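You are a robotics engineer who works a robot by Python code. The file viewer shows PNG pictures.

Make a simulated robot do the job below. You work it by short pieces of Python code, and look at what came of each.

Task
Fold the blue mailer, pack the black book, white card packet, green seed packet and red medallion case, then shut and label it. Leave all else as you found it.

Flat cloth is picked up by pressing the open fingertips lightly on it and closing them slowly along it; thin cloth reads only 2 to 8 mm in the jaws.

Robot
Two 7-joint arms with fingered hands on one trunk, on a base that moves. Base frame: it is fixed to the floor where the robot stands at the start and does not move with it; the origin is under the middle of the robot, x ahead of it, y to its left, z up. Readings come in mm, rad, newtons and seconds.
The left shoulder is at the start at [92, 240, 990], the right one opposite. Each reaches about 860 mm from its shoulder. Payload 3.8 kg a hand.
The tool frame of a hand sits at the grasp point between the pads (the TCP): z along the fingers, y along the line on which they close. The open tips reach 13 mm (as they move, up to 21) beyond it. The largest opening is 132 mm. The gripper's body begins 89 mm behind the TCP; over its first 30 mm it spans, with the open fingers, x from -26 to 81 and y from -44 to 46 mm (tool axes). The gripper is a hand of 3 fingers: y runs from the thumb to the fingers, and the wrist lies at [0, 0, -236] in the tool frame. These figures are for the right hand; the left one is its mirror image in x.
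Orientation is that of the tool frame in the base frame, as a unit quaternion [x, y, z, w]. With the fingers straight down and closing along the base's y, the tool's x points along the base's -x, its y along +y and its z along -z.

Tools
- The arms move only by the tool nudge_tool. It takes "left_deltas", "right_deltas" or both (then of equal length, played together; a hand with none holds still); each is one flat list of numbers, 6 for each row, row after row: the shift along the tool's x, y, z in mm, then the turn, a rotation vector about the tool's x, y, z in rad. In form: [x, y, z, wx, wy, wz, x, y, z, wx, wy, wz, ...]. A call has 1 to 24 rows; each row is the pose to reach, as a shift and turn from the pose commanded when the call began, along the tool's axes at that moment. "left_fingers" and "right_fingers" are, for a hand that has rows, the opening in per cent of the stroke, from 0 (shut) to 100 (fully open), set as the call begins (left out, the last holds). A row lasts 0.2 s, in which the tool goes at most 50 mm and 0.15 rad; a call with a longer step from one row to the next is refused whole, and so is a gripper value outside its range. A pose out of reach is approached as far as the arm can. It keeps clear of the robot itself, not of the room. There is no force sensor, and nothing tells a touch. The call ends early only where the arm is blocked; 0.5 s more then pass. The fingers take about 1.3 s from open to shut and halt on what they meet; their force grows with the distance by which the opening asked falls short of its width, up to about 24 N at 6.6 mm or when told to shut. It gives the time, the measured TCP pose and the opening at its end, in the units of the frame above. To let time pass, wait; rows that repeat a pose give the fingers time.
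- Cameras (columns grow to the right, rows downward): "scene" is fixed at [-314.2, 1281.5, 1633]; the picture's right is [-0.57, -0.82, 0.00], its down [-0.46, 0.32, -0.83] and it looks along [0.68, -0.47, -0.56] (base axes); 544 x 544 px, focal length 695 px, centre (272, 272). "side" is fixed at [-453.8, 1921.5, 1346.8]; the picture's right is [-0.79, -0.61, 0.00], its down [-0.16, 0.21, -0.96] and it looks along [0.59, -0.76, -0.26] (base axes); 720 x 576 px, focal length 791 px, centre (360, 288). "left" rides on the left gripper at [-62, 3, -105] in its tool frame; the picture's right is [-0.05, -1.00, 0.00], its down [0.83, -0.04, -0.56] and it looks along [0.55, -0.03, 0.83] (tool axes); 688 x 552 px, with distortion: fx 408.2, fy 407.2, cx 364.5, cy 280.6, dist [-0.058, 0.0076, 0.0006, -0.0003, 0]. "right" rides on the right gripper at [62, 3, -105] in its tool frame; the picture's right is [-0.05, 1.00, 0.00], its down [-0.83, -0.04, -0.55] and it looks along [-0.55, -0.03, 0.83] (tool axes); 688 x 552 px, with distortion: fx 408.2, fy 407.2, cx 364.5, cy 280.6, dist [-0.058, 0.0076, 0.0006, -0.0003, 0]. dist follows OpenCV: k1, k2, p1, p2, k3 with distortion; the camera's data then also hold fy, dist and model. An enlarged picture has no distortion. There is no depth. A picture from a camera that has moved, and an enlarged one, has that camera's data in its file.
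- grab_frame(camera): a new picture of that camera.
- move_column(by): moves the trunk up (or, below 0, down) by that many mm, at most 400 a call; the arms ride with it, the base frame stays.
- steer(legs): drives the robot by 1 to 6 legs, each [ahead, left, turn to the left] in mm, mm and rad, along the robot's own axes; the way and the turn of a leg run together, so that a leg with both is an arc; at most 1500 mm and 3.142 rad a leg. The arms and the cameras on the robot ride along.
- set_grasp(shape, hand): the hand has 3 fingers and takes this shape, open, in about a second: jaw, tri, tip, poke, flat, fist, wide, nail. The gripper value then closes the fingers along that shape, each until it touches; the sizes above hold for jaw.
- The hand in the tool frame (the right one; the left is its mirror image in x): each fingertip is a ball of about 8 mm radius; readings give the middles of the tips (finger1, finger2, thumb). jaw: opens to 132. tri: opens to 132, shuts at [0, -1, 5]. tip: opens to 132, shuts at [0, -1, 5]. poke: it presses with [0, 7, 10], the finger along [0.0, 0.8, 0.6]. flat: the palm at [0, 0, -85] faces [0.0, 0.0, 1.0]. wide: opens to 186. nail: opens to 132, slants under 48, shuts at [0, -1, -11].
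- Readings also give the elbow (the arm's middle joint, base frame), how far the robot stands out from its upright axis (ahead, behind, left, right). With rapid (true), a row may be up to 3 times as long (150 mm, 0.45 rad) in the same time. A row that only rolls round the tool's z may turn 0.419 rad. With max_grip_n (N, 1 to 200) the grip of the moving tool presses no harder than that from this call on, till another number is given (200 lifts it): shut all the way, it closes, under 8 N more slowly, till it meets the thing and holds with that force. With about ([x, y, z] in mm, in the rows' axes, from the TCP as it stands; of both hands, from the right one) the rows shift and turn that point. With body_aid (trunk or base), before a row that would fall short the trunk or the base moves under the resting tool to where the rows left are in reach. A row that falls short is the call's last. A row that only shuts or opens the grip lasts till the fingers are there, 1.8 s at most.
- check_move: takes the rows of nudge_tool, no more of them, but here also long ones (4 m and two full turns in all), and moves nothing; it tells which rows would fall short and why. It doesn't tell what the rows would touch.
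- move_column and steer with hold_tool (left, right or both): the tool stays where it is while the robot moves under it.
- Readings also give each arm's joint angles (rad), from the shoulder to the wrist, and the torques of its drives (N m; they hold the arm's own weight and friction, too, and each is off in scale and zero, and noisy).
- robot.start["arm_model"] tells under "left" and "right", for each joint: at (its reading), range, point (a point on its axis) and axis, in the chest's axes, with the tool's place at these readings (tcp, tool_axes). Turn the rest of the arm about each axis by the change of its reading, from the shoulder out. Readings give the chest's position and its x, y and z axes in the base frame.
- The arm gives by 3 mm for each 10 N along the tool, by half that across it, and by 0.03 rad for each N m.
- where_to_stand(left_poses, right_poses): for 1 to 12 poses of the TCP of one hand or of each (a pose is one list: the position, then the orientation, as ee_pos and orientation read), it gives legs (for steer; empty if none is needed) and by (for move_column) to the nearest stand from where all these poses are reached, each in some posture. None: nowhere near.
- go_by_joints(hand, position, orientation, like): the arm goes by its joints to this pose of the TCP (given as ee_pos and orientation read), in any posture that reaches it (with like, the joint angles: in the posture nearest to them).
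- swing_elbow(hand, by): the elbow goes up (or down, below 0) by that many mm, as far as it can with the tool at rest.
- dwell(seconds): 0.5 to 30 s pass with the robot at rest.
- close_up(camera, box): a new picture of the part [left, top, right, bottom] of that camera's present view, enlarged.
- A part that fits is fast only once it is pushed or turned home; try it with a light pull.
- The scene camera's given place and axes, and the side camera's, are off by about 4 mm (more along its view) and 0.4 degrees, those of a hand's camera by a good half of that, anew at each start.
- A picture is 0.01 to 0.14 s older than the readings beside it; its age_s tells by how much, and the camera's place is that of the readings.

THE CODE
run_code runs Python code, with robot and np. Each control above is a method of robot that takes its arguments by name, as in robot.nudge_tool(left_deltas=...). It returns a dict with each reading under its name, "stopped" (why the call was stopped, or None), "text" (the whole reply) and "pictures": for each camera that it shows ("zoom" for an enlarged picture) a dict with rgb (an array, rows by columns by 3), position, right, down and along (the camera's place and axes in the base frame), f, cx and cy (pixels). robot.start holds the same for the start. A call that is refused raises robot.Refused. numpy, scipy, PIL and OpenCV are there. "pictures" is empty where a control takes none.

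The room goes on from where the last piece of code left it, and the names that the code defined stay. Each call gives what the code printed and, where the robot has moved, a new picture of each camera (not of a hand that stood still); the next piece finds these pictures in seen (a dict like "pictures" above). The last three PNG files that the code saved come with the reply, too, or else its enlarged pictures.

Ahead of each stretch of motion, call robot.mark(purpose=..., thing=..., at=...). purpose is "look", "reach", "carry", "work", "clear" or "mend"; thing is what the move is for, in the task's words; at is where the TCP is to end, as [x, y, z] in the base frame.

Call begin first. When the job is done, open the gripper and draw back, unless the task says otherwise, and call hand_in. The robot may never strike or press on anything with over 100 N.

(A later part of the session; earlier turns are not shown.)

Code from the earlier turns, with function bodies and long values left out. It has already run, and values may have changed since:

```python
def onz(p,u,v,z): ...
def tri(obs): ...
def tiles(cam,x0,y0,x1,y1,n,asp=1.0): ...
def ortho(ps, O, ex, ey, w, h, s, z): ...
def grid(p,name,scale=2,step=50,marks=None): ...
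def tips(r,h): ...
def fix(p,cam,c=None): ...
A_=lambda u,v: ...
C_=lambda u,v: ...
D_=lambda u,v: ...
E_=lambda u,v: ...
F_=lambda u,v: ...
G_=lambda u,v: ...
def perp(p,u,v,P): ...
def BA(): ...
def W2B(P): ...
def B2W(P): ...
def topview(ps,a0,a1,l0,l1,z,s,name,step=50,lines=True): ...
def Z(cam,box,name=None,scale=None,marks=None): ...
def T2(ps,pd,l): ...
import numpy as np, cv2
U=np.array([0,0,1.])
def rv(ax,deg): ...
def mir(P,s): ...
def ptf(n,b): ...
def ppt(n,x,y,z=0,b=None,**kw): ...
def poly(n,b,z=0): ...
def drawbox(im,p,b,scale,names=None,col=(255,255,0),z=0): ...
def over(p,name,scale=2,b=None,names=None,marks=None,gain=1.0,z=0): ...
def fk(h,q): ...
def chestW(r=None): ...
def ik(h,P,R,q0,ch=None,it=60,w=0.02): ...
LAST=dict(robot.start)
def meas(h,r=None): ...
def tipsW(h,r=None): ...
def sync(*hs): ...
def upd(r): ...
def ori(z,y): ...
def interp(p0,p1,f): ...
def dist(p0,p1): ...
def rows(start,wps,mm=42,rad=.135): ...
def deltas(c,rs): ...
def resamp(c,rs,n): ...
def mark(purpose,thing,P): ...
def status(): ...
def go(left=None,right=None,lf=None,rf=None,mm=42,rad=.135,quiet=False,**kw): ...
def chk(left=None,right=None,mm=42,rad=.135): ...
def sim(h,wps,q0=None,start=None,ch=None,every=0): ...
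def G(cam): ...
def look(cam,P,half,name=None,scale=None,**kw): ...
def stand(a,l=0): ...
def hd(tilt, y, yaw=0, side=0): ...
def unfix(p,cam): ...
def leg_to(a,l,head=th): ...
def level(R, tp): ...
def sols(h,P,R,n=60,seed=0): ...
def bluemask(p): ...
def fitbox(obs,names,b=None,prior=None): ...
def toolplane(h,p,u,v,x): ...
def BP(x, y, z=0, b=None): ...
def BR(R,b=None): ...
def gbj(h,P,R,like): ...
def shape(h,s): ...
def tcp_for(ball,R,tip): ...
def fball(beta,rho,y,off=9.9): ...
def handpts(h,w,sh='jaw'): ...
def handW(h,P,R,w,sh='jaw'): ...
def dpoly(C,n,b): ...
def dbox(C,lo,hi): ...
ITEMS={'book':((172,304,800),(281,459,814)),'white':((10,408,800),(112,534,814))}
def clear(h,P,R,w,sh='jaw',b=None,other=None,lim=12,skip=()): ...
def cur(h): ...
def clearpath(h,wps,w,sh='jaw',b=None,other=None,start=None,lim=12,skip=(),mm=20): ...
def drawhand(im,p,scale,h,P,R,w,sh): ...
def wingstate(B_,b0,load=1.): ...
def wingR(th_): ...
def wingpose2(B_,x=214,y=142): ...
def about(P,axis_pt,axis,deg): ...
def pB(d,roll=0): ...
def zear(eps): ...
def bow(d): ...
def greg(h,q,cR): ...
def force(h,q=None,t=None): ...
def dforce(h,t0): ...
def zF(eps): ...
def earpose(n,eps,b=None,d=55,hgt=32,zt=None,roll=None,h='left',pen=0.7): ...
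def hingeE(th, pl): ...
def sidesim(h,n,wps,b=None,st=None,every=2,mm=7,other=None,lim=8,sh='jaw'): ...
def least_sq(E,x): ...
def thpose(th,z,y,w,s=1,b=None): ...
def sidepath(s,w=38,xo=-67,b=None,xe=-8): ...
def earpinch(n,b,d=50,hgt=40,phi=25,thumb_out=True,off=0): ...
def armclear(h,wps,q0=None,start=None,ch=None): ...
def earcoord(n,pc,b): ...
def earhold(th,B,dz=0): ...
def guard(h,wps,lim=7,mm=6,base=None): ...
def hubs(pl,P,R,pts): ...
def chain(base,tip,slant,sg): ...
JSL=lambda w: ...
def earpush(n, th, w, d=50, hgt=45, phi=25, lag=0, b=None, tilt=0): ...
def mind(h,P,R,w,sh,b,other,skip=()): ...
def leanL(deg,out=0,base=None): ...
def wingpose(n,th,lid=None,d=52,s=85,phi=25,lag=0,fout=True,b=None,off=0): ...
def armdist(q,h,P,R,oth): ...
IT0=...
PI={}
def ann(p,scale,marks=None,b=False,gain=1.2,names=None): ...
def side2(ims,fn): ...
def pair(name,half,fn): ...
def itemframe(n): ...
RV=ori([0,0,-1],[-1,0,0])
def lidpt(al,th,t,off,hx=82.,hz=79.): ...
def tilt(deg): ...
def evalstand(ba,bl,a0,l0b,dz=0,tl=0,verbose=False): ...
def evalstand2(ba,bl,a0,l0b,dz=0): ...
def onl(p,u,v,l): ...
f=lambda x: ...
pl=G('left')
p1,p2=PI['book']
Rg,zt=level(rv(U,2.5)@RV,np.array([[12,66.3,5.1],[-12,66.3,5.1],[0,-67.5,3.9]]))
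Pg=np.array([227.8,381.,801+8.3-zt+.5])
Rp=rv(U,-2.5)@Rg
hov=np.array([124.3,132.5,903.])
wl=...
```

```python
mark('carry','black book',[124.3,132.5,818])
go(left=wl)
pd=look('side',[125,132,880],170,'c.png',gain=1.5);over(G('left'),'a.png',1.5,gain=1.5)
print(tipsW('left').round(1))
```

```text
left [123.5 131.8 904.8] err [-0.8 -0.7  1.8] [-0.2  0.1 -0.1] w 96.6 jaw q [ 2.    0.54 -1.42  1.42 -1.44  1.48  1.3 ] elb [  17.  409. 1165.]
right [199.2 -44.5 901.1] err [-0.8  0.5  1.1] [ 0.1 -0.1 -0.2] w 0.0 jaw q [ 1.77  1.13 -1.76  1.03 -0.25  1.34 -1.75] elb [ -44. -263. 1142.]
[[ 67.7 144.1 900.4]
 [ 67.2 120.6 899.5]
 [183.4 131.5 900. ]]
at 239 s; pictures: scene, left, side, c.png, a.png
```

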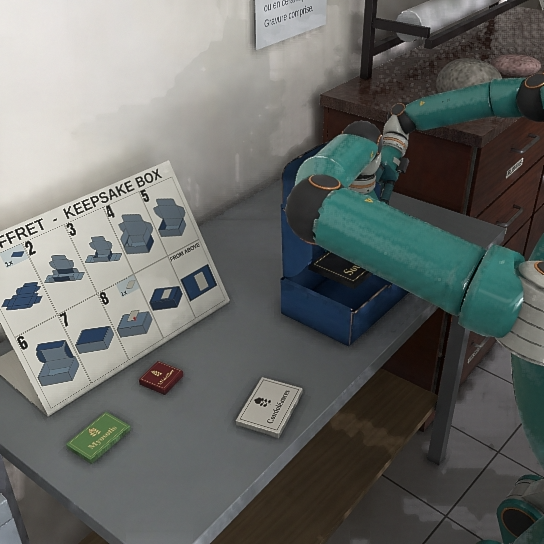

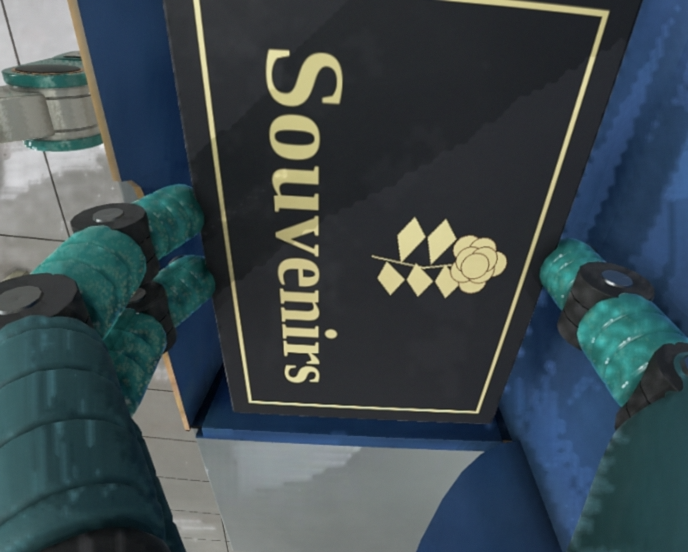

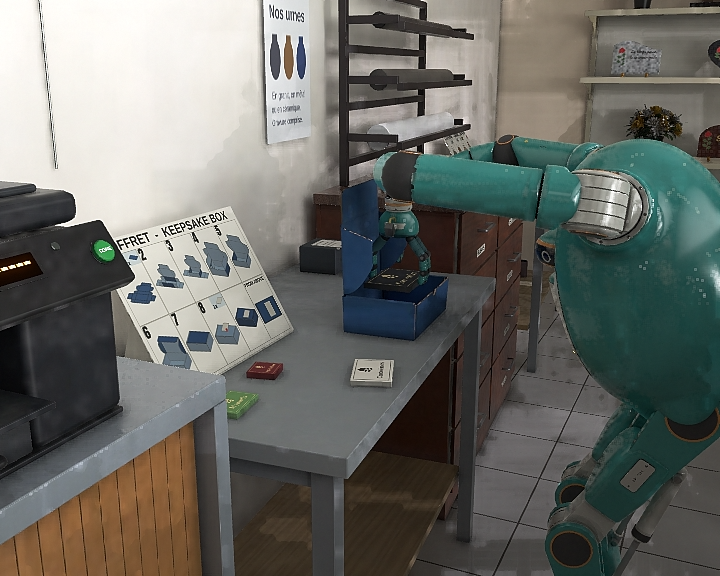

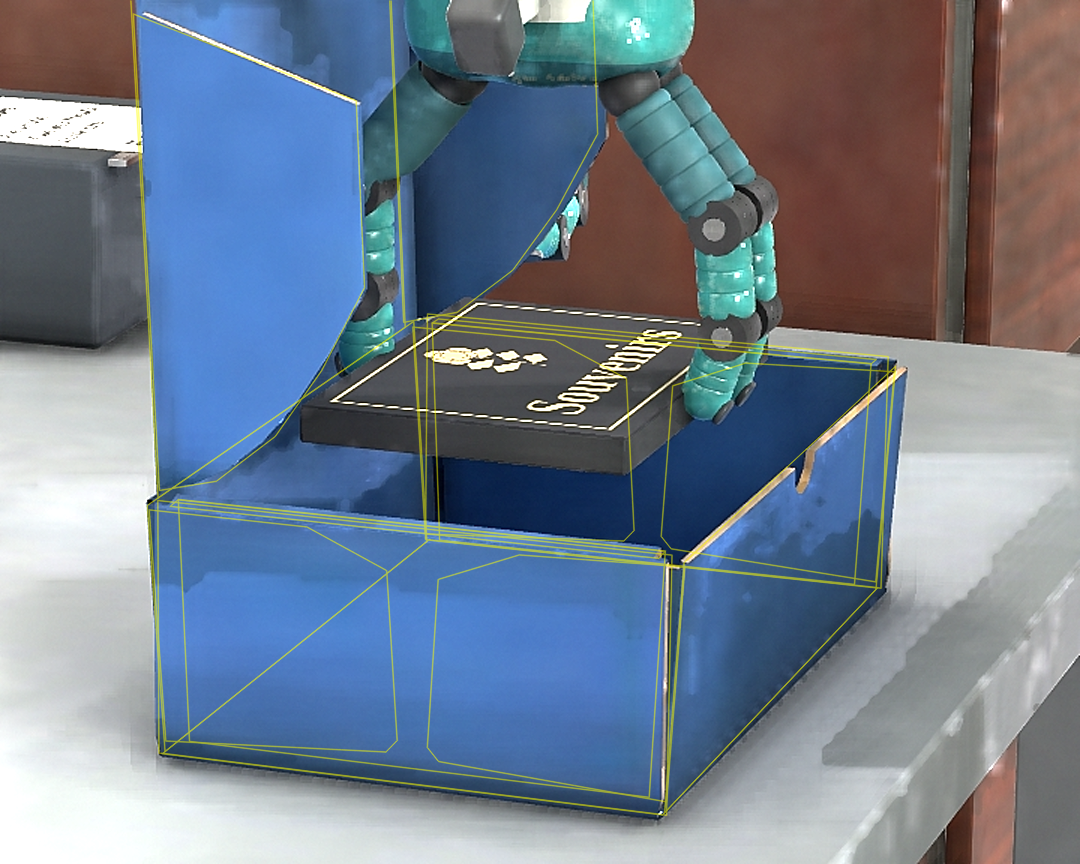

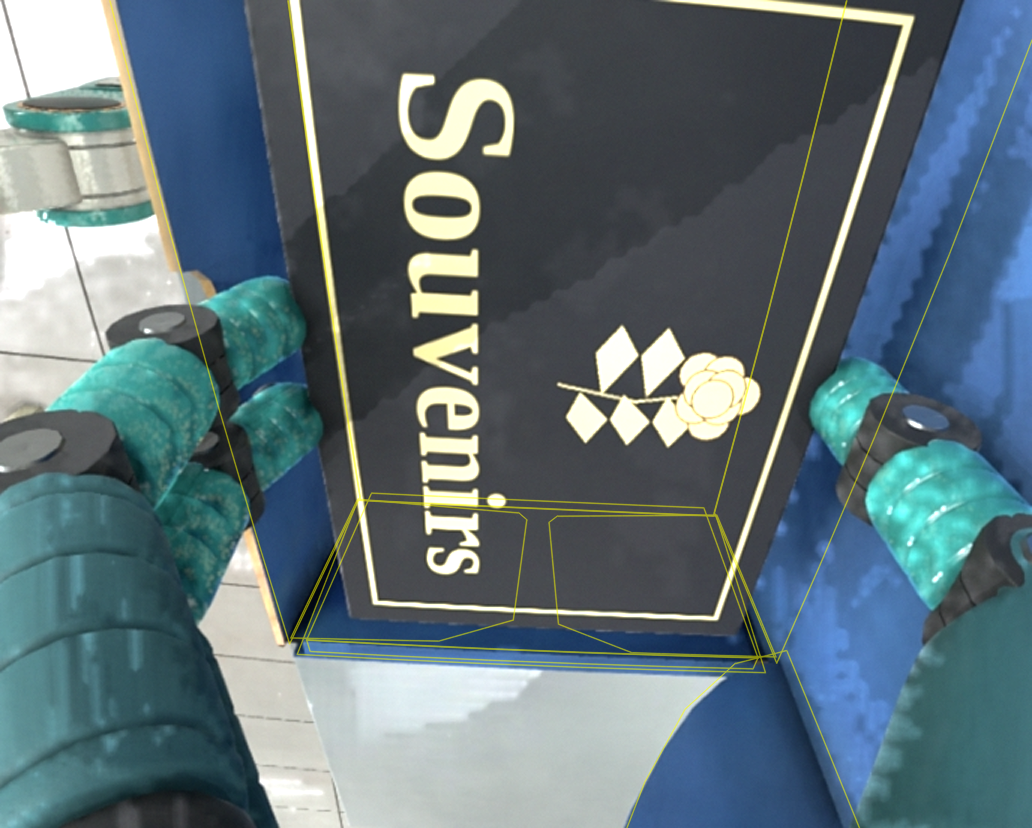

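```python
sync('left')
Pp=np.array([123.8,132.,818.0])
go(left=[(Pp+[0,0,60],Rp,25),(Pp+[0,0,12],Rp,25),(Pp+[0,0,3],Rp,9),(Pp,Rp)])
print(force('left'),tipsW('left').round(1))
over(G('left'),'a.png',1.5,gain=1.8)
```

```text
left [124.6 132.3 817.9] err [ 0.8  0.3 -0.1] [-0.3 -0.1  0.4] w 96.5 jaw q [ 1.87  0.48 -1.51  1.39 -1.54  1.34  1.3 ] elb [  22.  400. 1124.]
right [199.  -44.2 901.1] err [-1.   0.8  1.1] [ 0.1 -0.1 -0.2] w 0.0 jaw q [ 1.77  1.13 -1.76  1.03 -0.25  1.34 -1.75] elb [ -45. -262. 1146.]
(array([-1.9, -0.3,  1.6]), array([ 0.11, -0.33, -0.08])) [[ 68.6 144.1 813.3]
 [ 68.4 120.6 812.4]
 [184.5 132.6 813.3]]
at 241 s; pictures: scene, left, side, a.png
```

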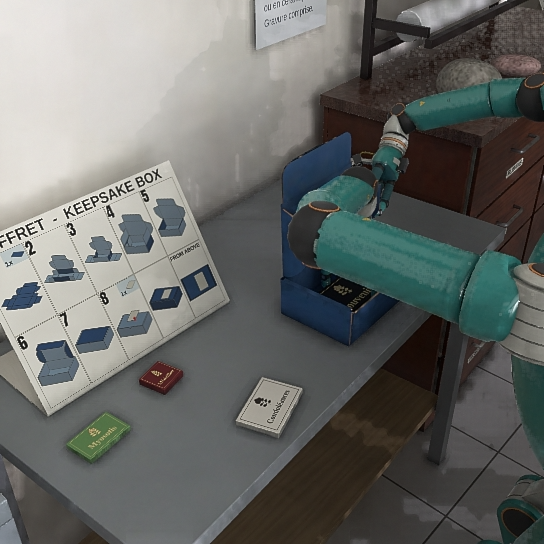

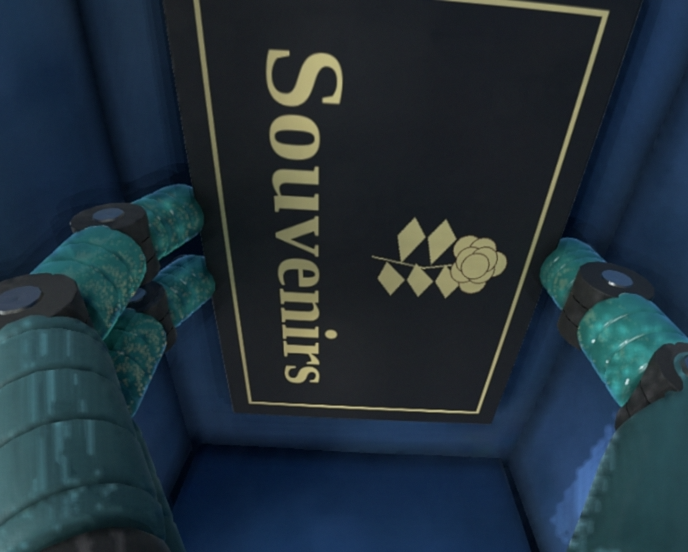

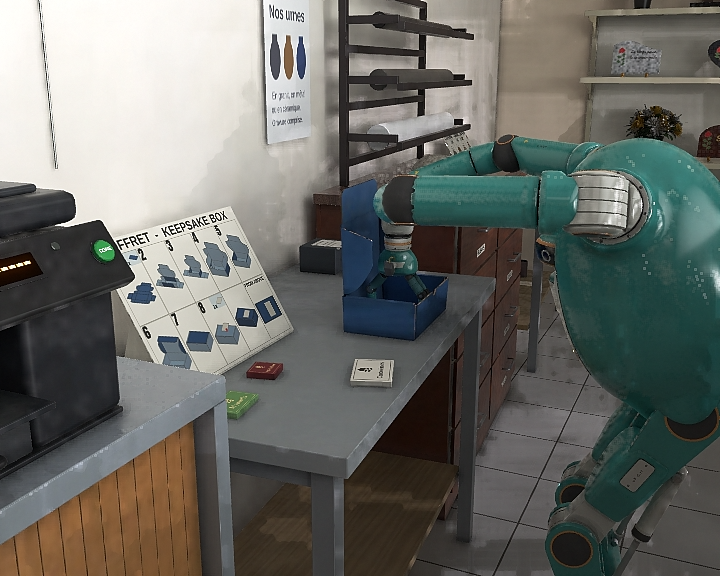

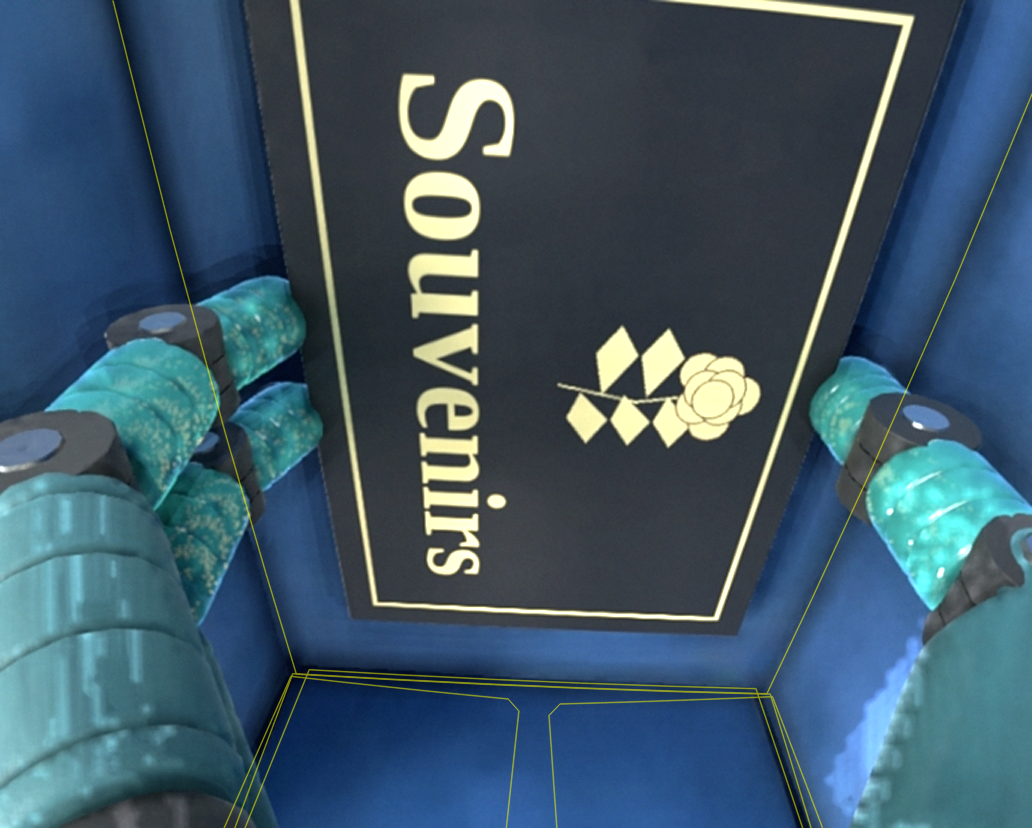

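```python
ITEMS.pop('book',None)
Rw,ztw=level(rv(U,16.7)@RV,np.array([[12,52,5.1],[-12,52,5.1],[0,-53,3.9]]))
cW=np.array([61.,471.5])
wl1=[(Pp+[0,0,10],Rp,10),(np.array([123.5,132,900.]),Rp,36)]
wl2=[(np.array([80,165,915.]),Rp),(np.array([48,245,918.]),Rp),(np.array([50,380,905.]),Rw),(np.r_[cW[0],cW[1]-12,868],Rw,36),(np.r_[cW,850],Rw,20)]
clearpath('left',wl2,100,lim=10,start=wl1[-1][:2]);armclear('left',wl1+wl2)
mark('clear','black book',wl1[-1][0])
go(left=[(Pp,Rp)],lf=82.5,quiet=True);print(LAST['left_grip_width'])
go(left=wl1,quiet=True)
mark('reach','white card packet',np.r_[cW,815])
go(left=wl2,lf=68)
ps=look('scene',[100,280,850],280,'c.png',gain=1.3);over(G('left'),'a.png',1.5,gain=1.0,marks=np.array(IT0['white'],float))
```

```text
arm-cabinet (np.float64(414.0), array([124., 132., 828.]), array([  19.,  404., 1127.])) worst 0.0 margins [0.94 0.89 0.98 0.4  1.34 0.56 1.53] q [ 1.76  1.5  -1.58  2.03 -1.51  1.23  1.19]
107.3
left [ 61.  473.9 848.7] err [-0.   2.4 -1.3] [ 0.1 -0.1 -0.1] w 89.1 jaw q [ 1.66  1.5  -1.47  2.03 -1.54  1.27  1.19] elb [-136.  678. 1173.]
right [198.8 -44.5 901.4] err [-1.2  0.5  1.4] [ 0.1 -0.1 -0.2] w 0.0 jaw q [ 1.76  1.12 -1.76  1.02 -0.25  1.34 -1.76] elb [ -44. -259. 1146.]
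at 246 s; pictures: scene, left, side, c.png, a.png
```

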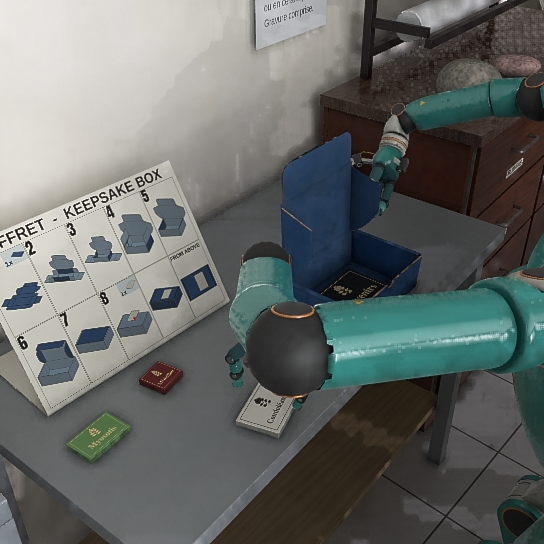

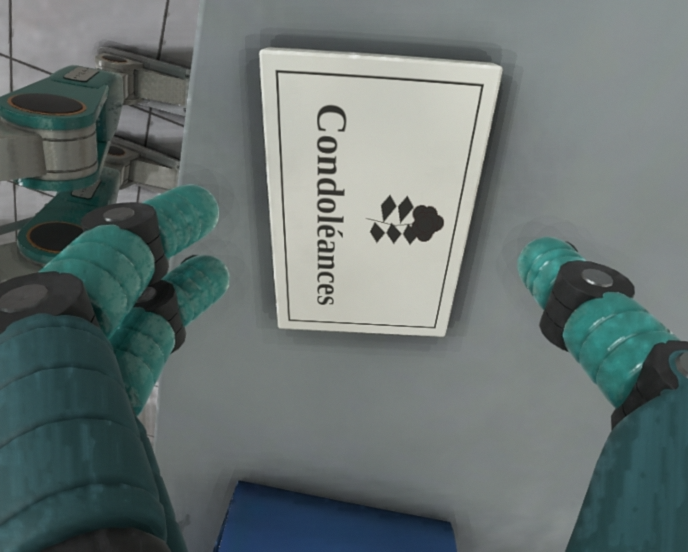

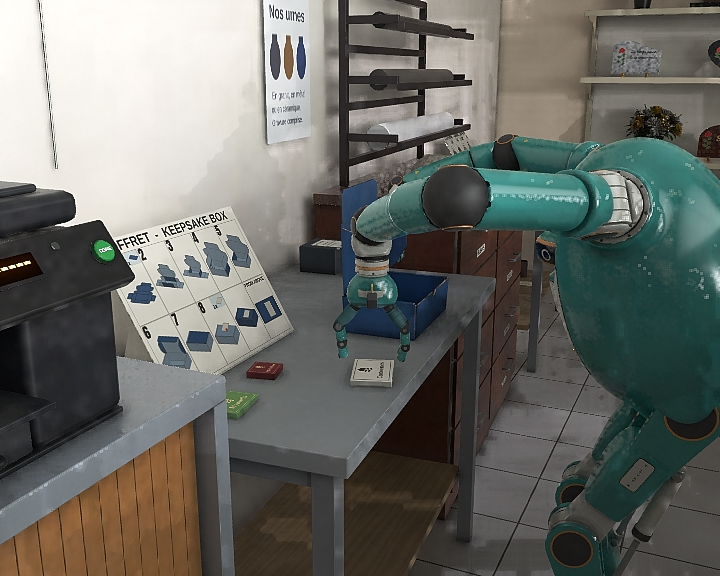

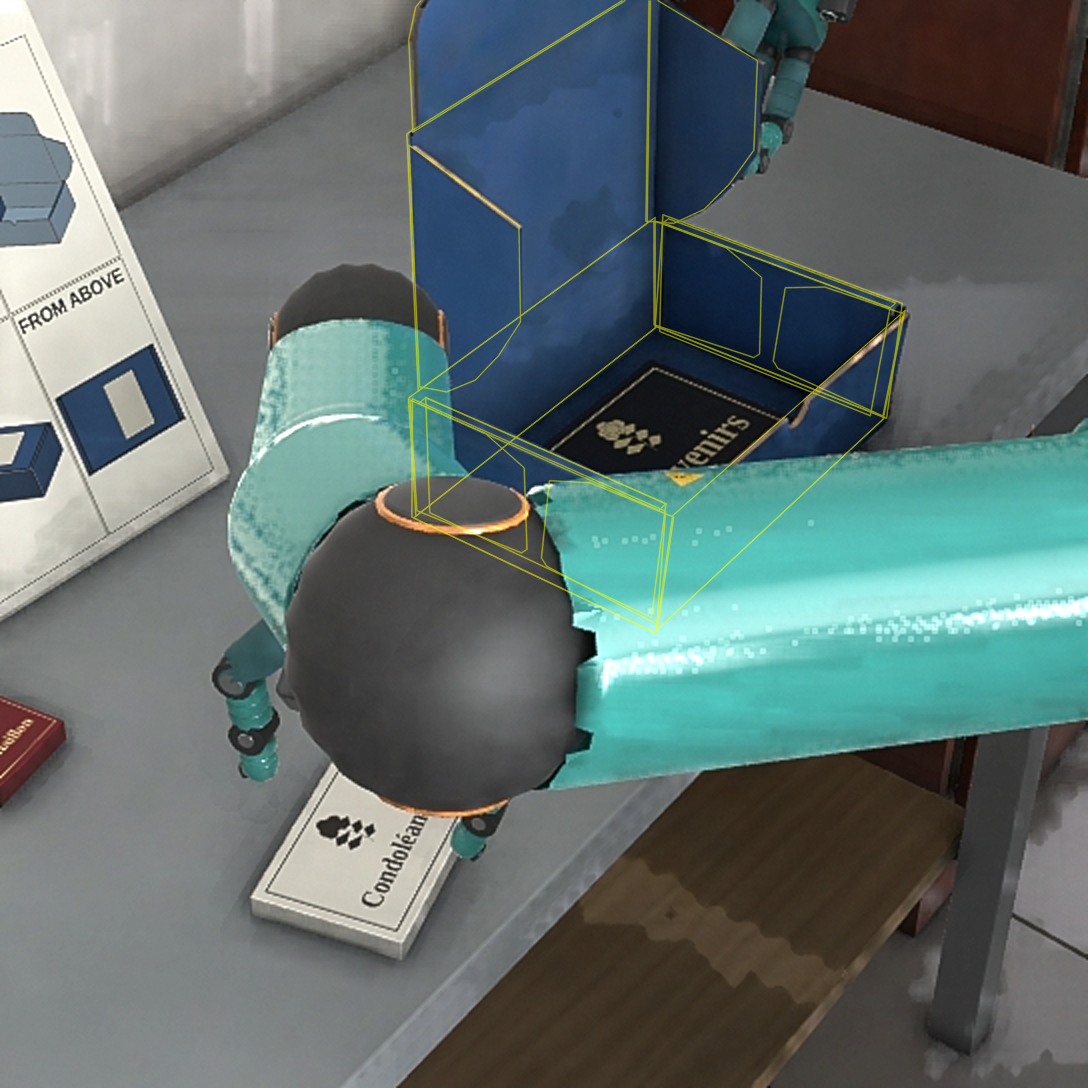

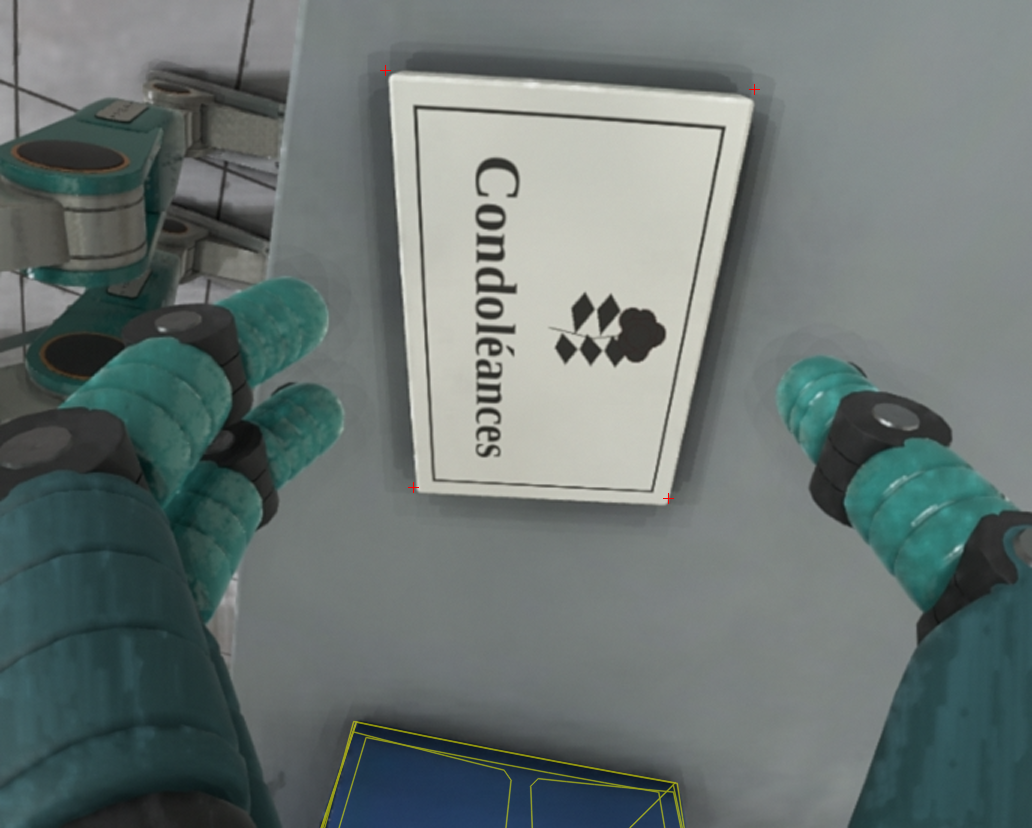

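```python
def fromcam(px,z,sc=1.5):
    pl=G('left');M=np.array([B2W(onz(pl,u/sc,v/sc,z)) for u,v in px]);e=[M[(i+1)%4]-M[i] for i in range(4)]
    an=np.average([((np.degrees(np.arctan2(v[1],v[0]))+45)%90)-45 for v in e],weights=[np.linalg.norm(v) for v in e]);print(M.mean(0).round(1),round(an,1),[round(np.linalg.norm(v),1) for v in e]);return M.mean(0),an
def pick(name,c,an,w,z=814.7,grip=14):
    sync('left');R,zt=level(rv(U,an)@RV,np.array([[12,w/2+8,5.1],[-12,w/2+8,5.1],[0,-w/2-9,3.9]]))
    P=np.r_[c[:2],z]+R[:,1]*1.2;P[2]=z
    mark('reach',name,P)
    go(left=[(P+[0,0,12],R,18),(P,R,7)],quiet=True)
    go(left=[(P,R)],lf=0,max_grip_n=grip);print(tipsW('left').round(1))
    return P,R
c,an=fromcam([(415,107),(724,128),(654,491),(434,480)],813)
Pg,Rg=pick('white card packet',c,an,75)
pd=look('side',c,110,'c.png',gain=1.2,b=False)
```

```text
[ 61.9 469.1 813. ] 16.4 [np.float64(64.0), np.float64(98.3), np.float64(64.4), np.float64(98.4)]
left [ 60.2 466.1 814. ] err [-0.5 -2.7 -0.7] [-0.2  0.2  0.4] w 69.5 jaw q [ 1.64  1.45 -1.54  2.01 -1.58  1.2   1.22] elb [-122.  672. 1162.]
right [198.  -43.9 901.5] err [-2.   1.1  1.5] [ 0.1 -0.1 -0.2] w 0.0 jaw q [ 1.77  1.13 -1.76  1.03 -0.25  1.34 -1.75] elb [ -45. -260. 1143.]
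[[ 15.8 465.6 809.7]
 [ 23.3 442.5 809.9]
 [102.8 478.3 809.4]]
at 249 s; pictures: scene, left, side, c.png
```

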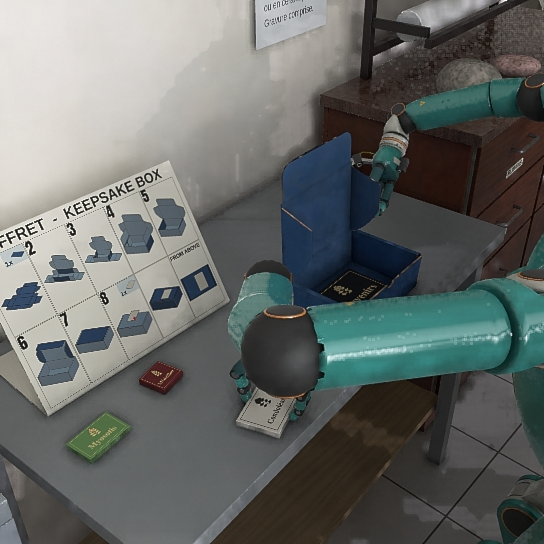

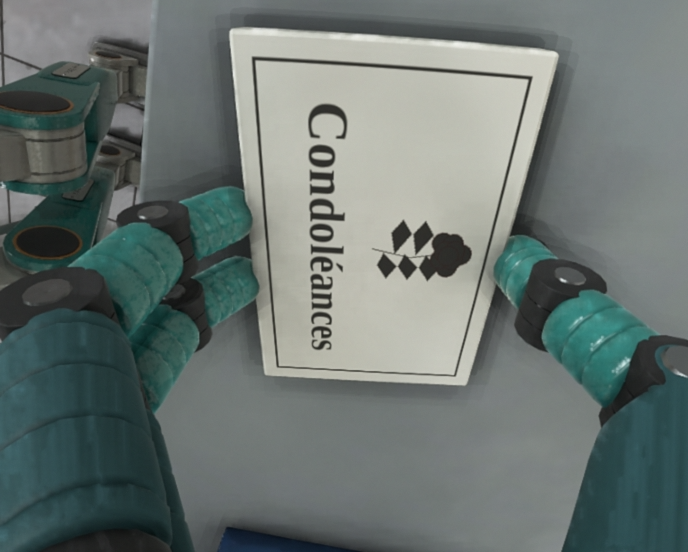

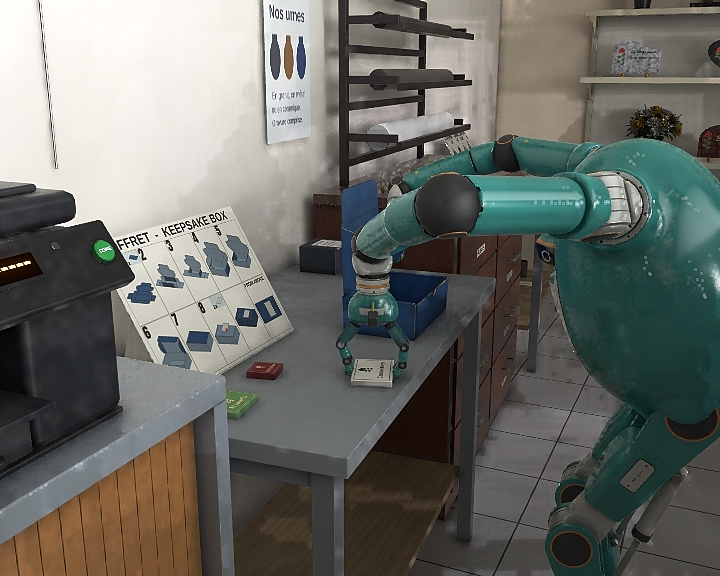

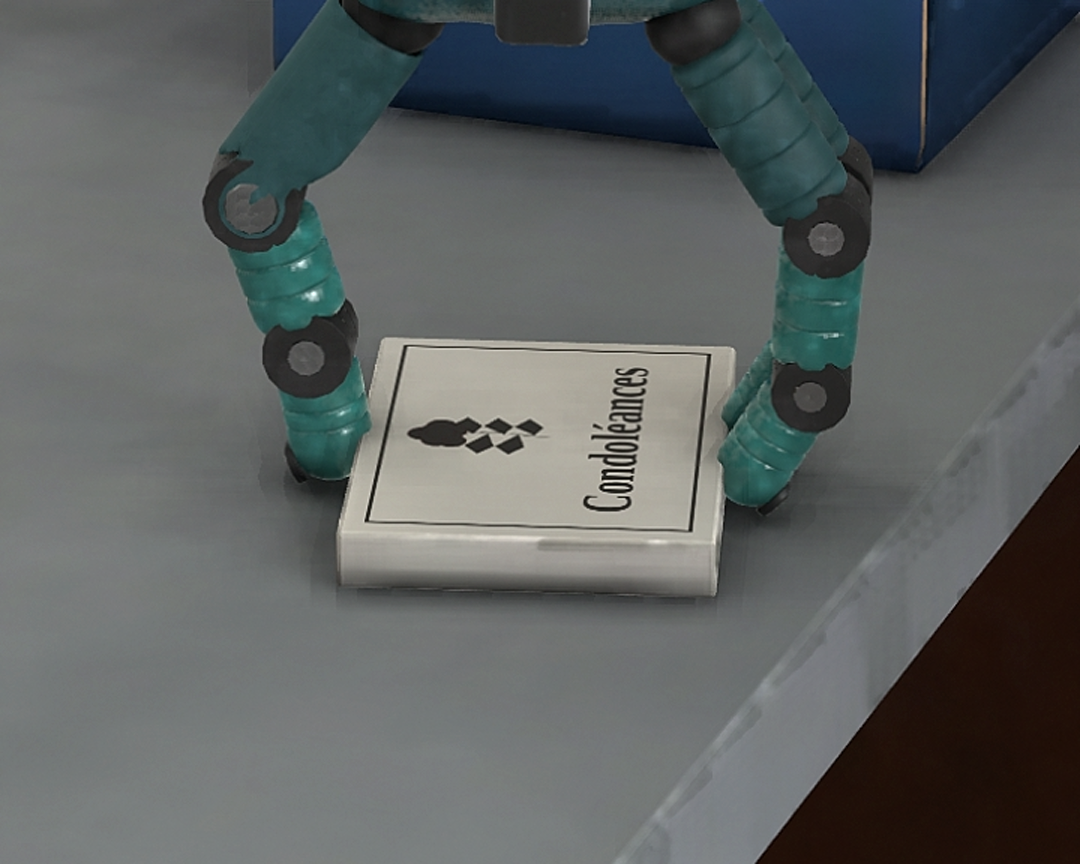

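```python
def carry(name,Pg,Rg,an,zp,via,dl=0):
    Rp=rv(U,-an)@Rg;Pp=np.array([124.5,132.+dl,zp])
    wl=[(Pg+[0,0,8],Rg,8),(Pg+[0,-4,40],Rg,26)]+[(np.array(v,float),interp((Pg,Rg),(Pg,Rp),min(1,(i+1)/2))[1]) for i,v in enumerate(via)]+[(np.array([62,255,912.]),Rp),(np.array([78,178,912.]),Rp),(np.array([112,138+dl,900.]),Rp,34),(np.r_[Pp[:2],max(zp+22,872)],Rp,28),(Pp+[0,0,10],Rp,22),(Pp+[0,0,3],Rp,8),(Pp,Rp)]
    clearpath('left',wl,LAST['left_grip_width']+4,lim=9,skip=('table','base',name.split()[0]));armclear('left',wl)
    mark('carry',name,Pp);go(left=wl);print(force('left'),tipsW('left').round(1));return Pp,Rp
Pp,Rp=carry('white card packet',Pg,Rg,an,828.6,[(58,420,895),(58,340,910)],dl=-2)
over(G('left'),'a.png',1.5,gain=1.3,b=False)
```

```text
arm-cabinet (np.float64(412.0), array([124., 130., 829.]), array([  20.,  399., 1138.])) worst 0.0 margins [0.94 0.88 1.01 0.43 1.29 0.58 1.58] q [ 1.93  0.48 -1.56  1.38 -1.47  1.32  1.29]
left [125.4 128.5 830.9] err [ 0.9 -1.5  2.3] [-0.4  0.1  0. ] w 69.3 jaw q [ 1.9   0.48 -1.49  1.38 -1.52  1.37  1.29] elb [  19.  404. 1125.]
right [198.  -44.  901.5] err [-2.   1.   1.5] [ 0.1 -0.1 -0.2] w 0.0 jaw q [ 1.77  1.13 -1.76  1.03 -0.25  1.34 -1.75] elb [ -41. -261. 1144.]
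(array([-1.4, -0.8,  1.2]), array([ 0.18, -0.4 ,  0.01])) [[ 84.7 140.8 826.9]
 [ 83.8 116.5 827.6]
 [169.7 127.8 826.4]]
at 253 s; pictures: scene, left, side, a.png
```

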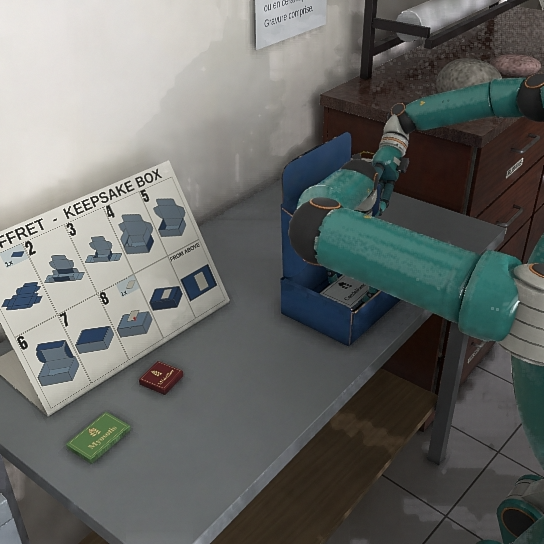

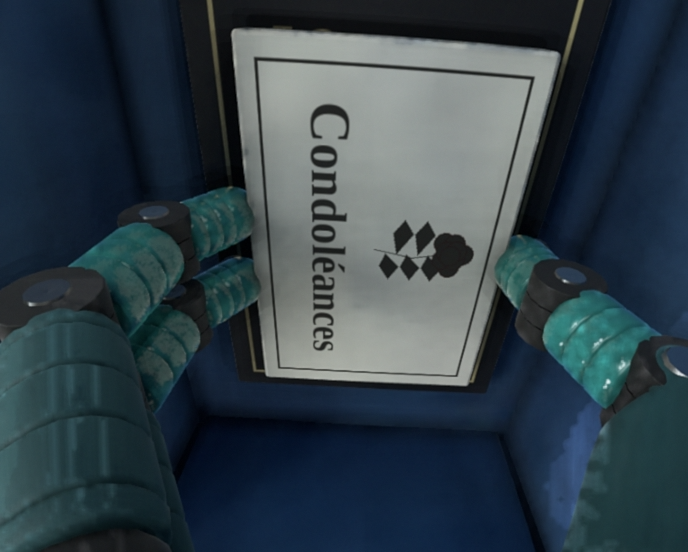

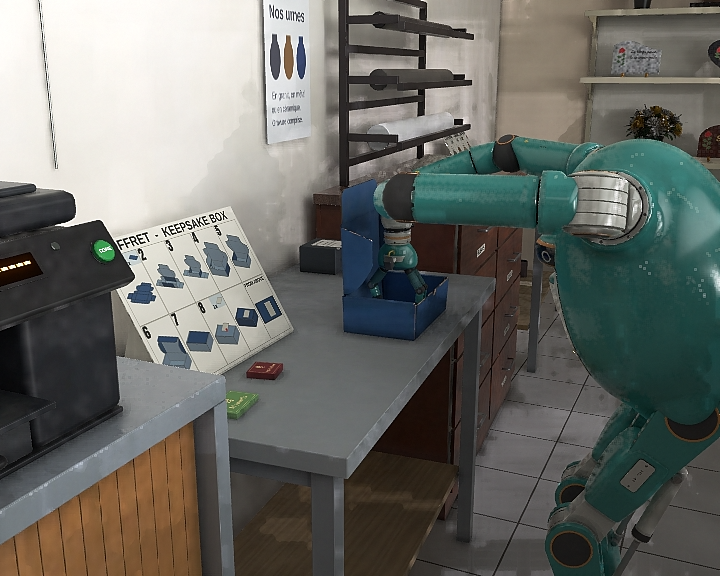

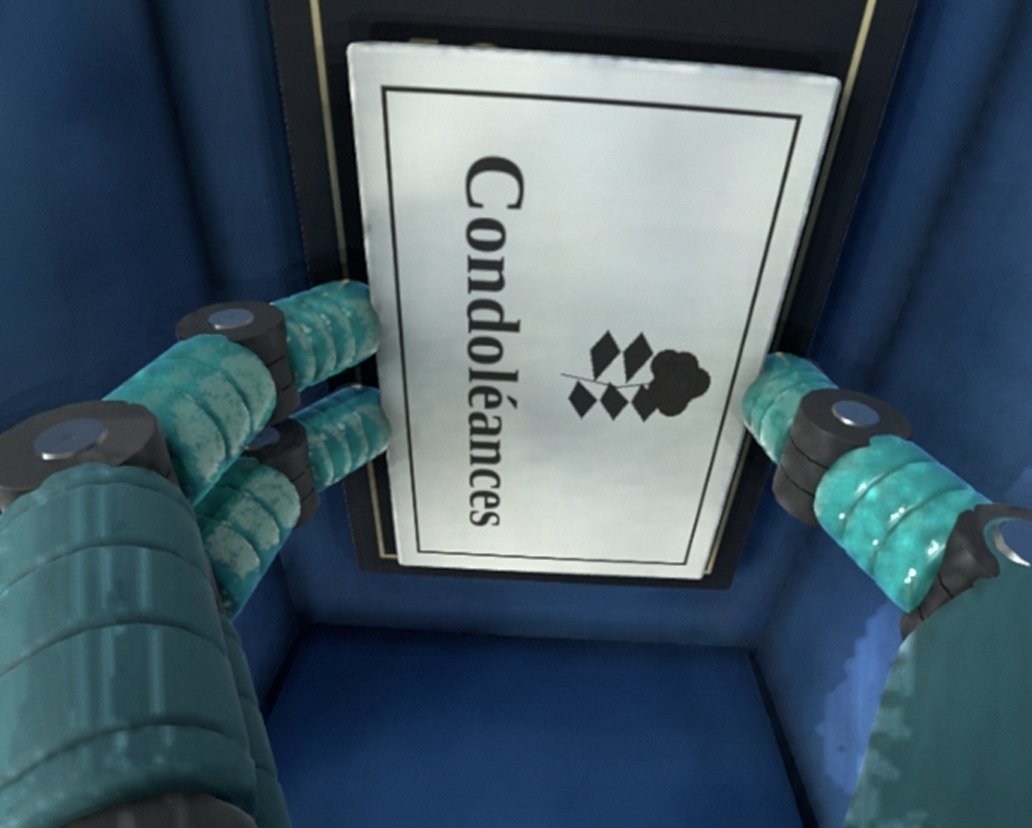

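```python
Pp=Pp+[0,0,-1.8]
go(left=[(Pp,Rp)],quiet=True)
mark('clear','white card packet',[112,138,900])
go(left=[(Pp,Rp)],lf=63);ITEMS.pop('white',None)
cG=np.array([231.5,688.5]);Rgr=rv(U,3.5)@RV
wl1=[(Pp+[0,0,10],Rp,10),(np.array([121,133,875.]),Rp,36),(np.array([108,142,903.]),Rp)]
wl2=[(np.array([76,180,915.]),Rp),(np.array([62,255,918.]),Rp),(np.array([90,380,915.]),Rp),(np.array([200,630,890.]),Rgr),(np.r_[cG[0]-4,cG[1]-8,865],Rgr,32),(np.r_[cG,848],Rgr,20)]
clearpath('left',wl1+wl2,80,lim=10,skip=('base','table'));armclear('left',wl1+wl2)
chk(left=wl1+wl2+[(np.r_[cG,814],Rgr)])
```

```text
left [125.2 128.4 828.4] err [ 0.7 -1.6  1.6] [-0.4  0.1  0. ] w 83.8 jaw q [ 1.89  0.48 -1.49  1.38 -1.52  1.37  1.29] elb [  18.  404. 1125.]
right [198.  -43.9 901.5] err [-2.   1.1  1.5] [ 0.1 -0.1 -0.2] w 0.0 jaw q [ 1.77  1.13 -1.76  1.03 -0.25  1.34 -1.75] elb [ -41. -261. 1144.]
arm-cabinet (np.float64(414.0), array([124., 130., 837.]), array([  19.,  403., 1131.])) worst 0.0 margins [0.95 0.89 1.04 0.55 1.35 0.56 1.58] q [ 1.67  1.14 -1.52  0.62 -1.28  1.4  -0.12]
every row is in reach
left fingertips at the last pose, as now bent (base frame): [[412.0, 1069.0, 808.0], [421.0, 1047.0, 808.0], [512.0, 1094.0, 810.0]]
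at 255 s; pictures: scene, left, side
```

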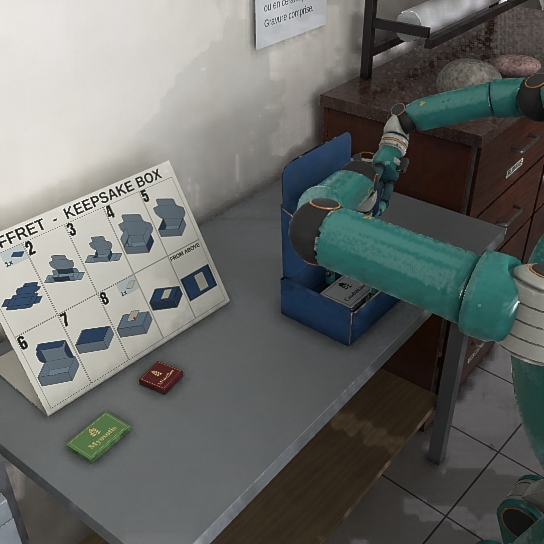

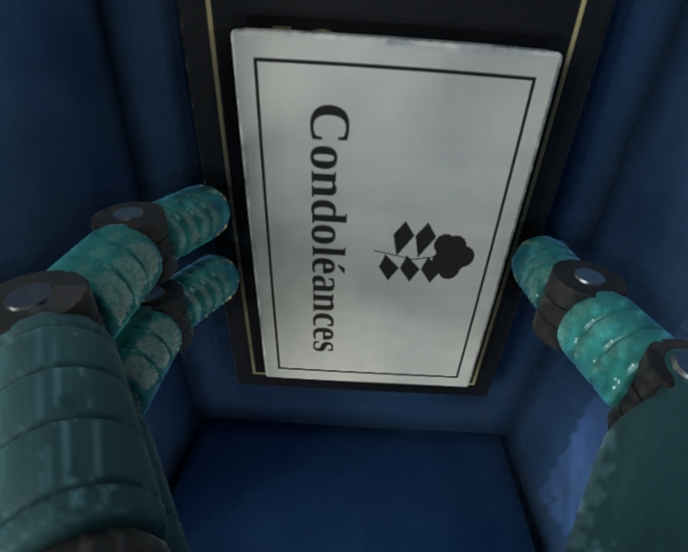

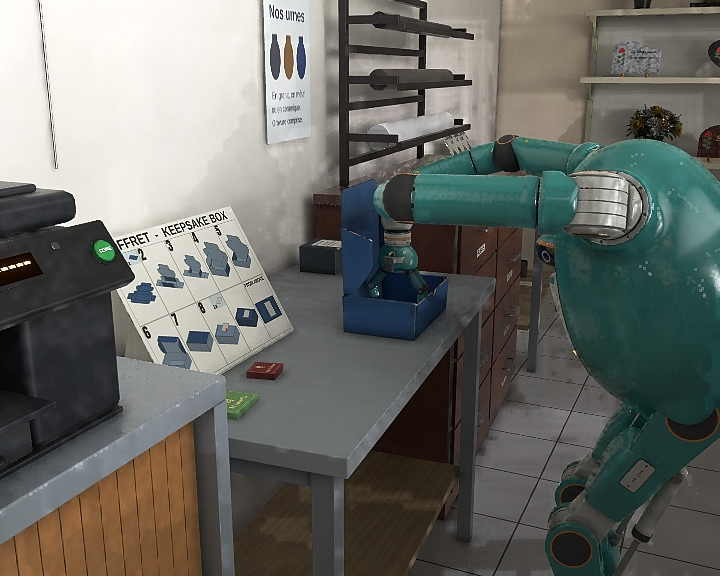

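```python
go(left=wl1,quiet=True)
mark('reach','green seed packet',np.r_[cG,814])
go(left=wl2,lf=53)
over(G('left'),'a.png',1.5,gain=1.0,marks=np.array(IT0['green'],float),b=False);ps=look('scene',[125,132,860],180,'c.png',gain=1.3)
```

```text
left [229.6 687.  849.3] err [-1.9 -1.5  1.3] [-0.3 -0.1  0.2] w 69.6 jaw q [ 1.62  1.15 -1.4   0.66 -1.36  1.42 -0.09] elb [ -60.  615. 1122.]
right [198.8 -43.5 902. ] err [-1.2  1.5  2. ] [ 0.1 -0.1 -0.2] w 0.0 jaw q [ 1.77  1.13 -1.76  1.03 -0.25  1.34 -1.75] elb [ -42. -262. 1142.]
at 260 s; pictures: scene, left, side, a.png, c.png
```

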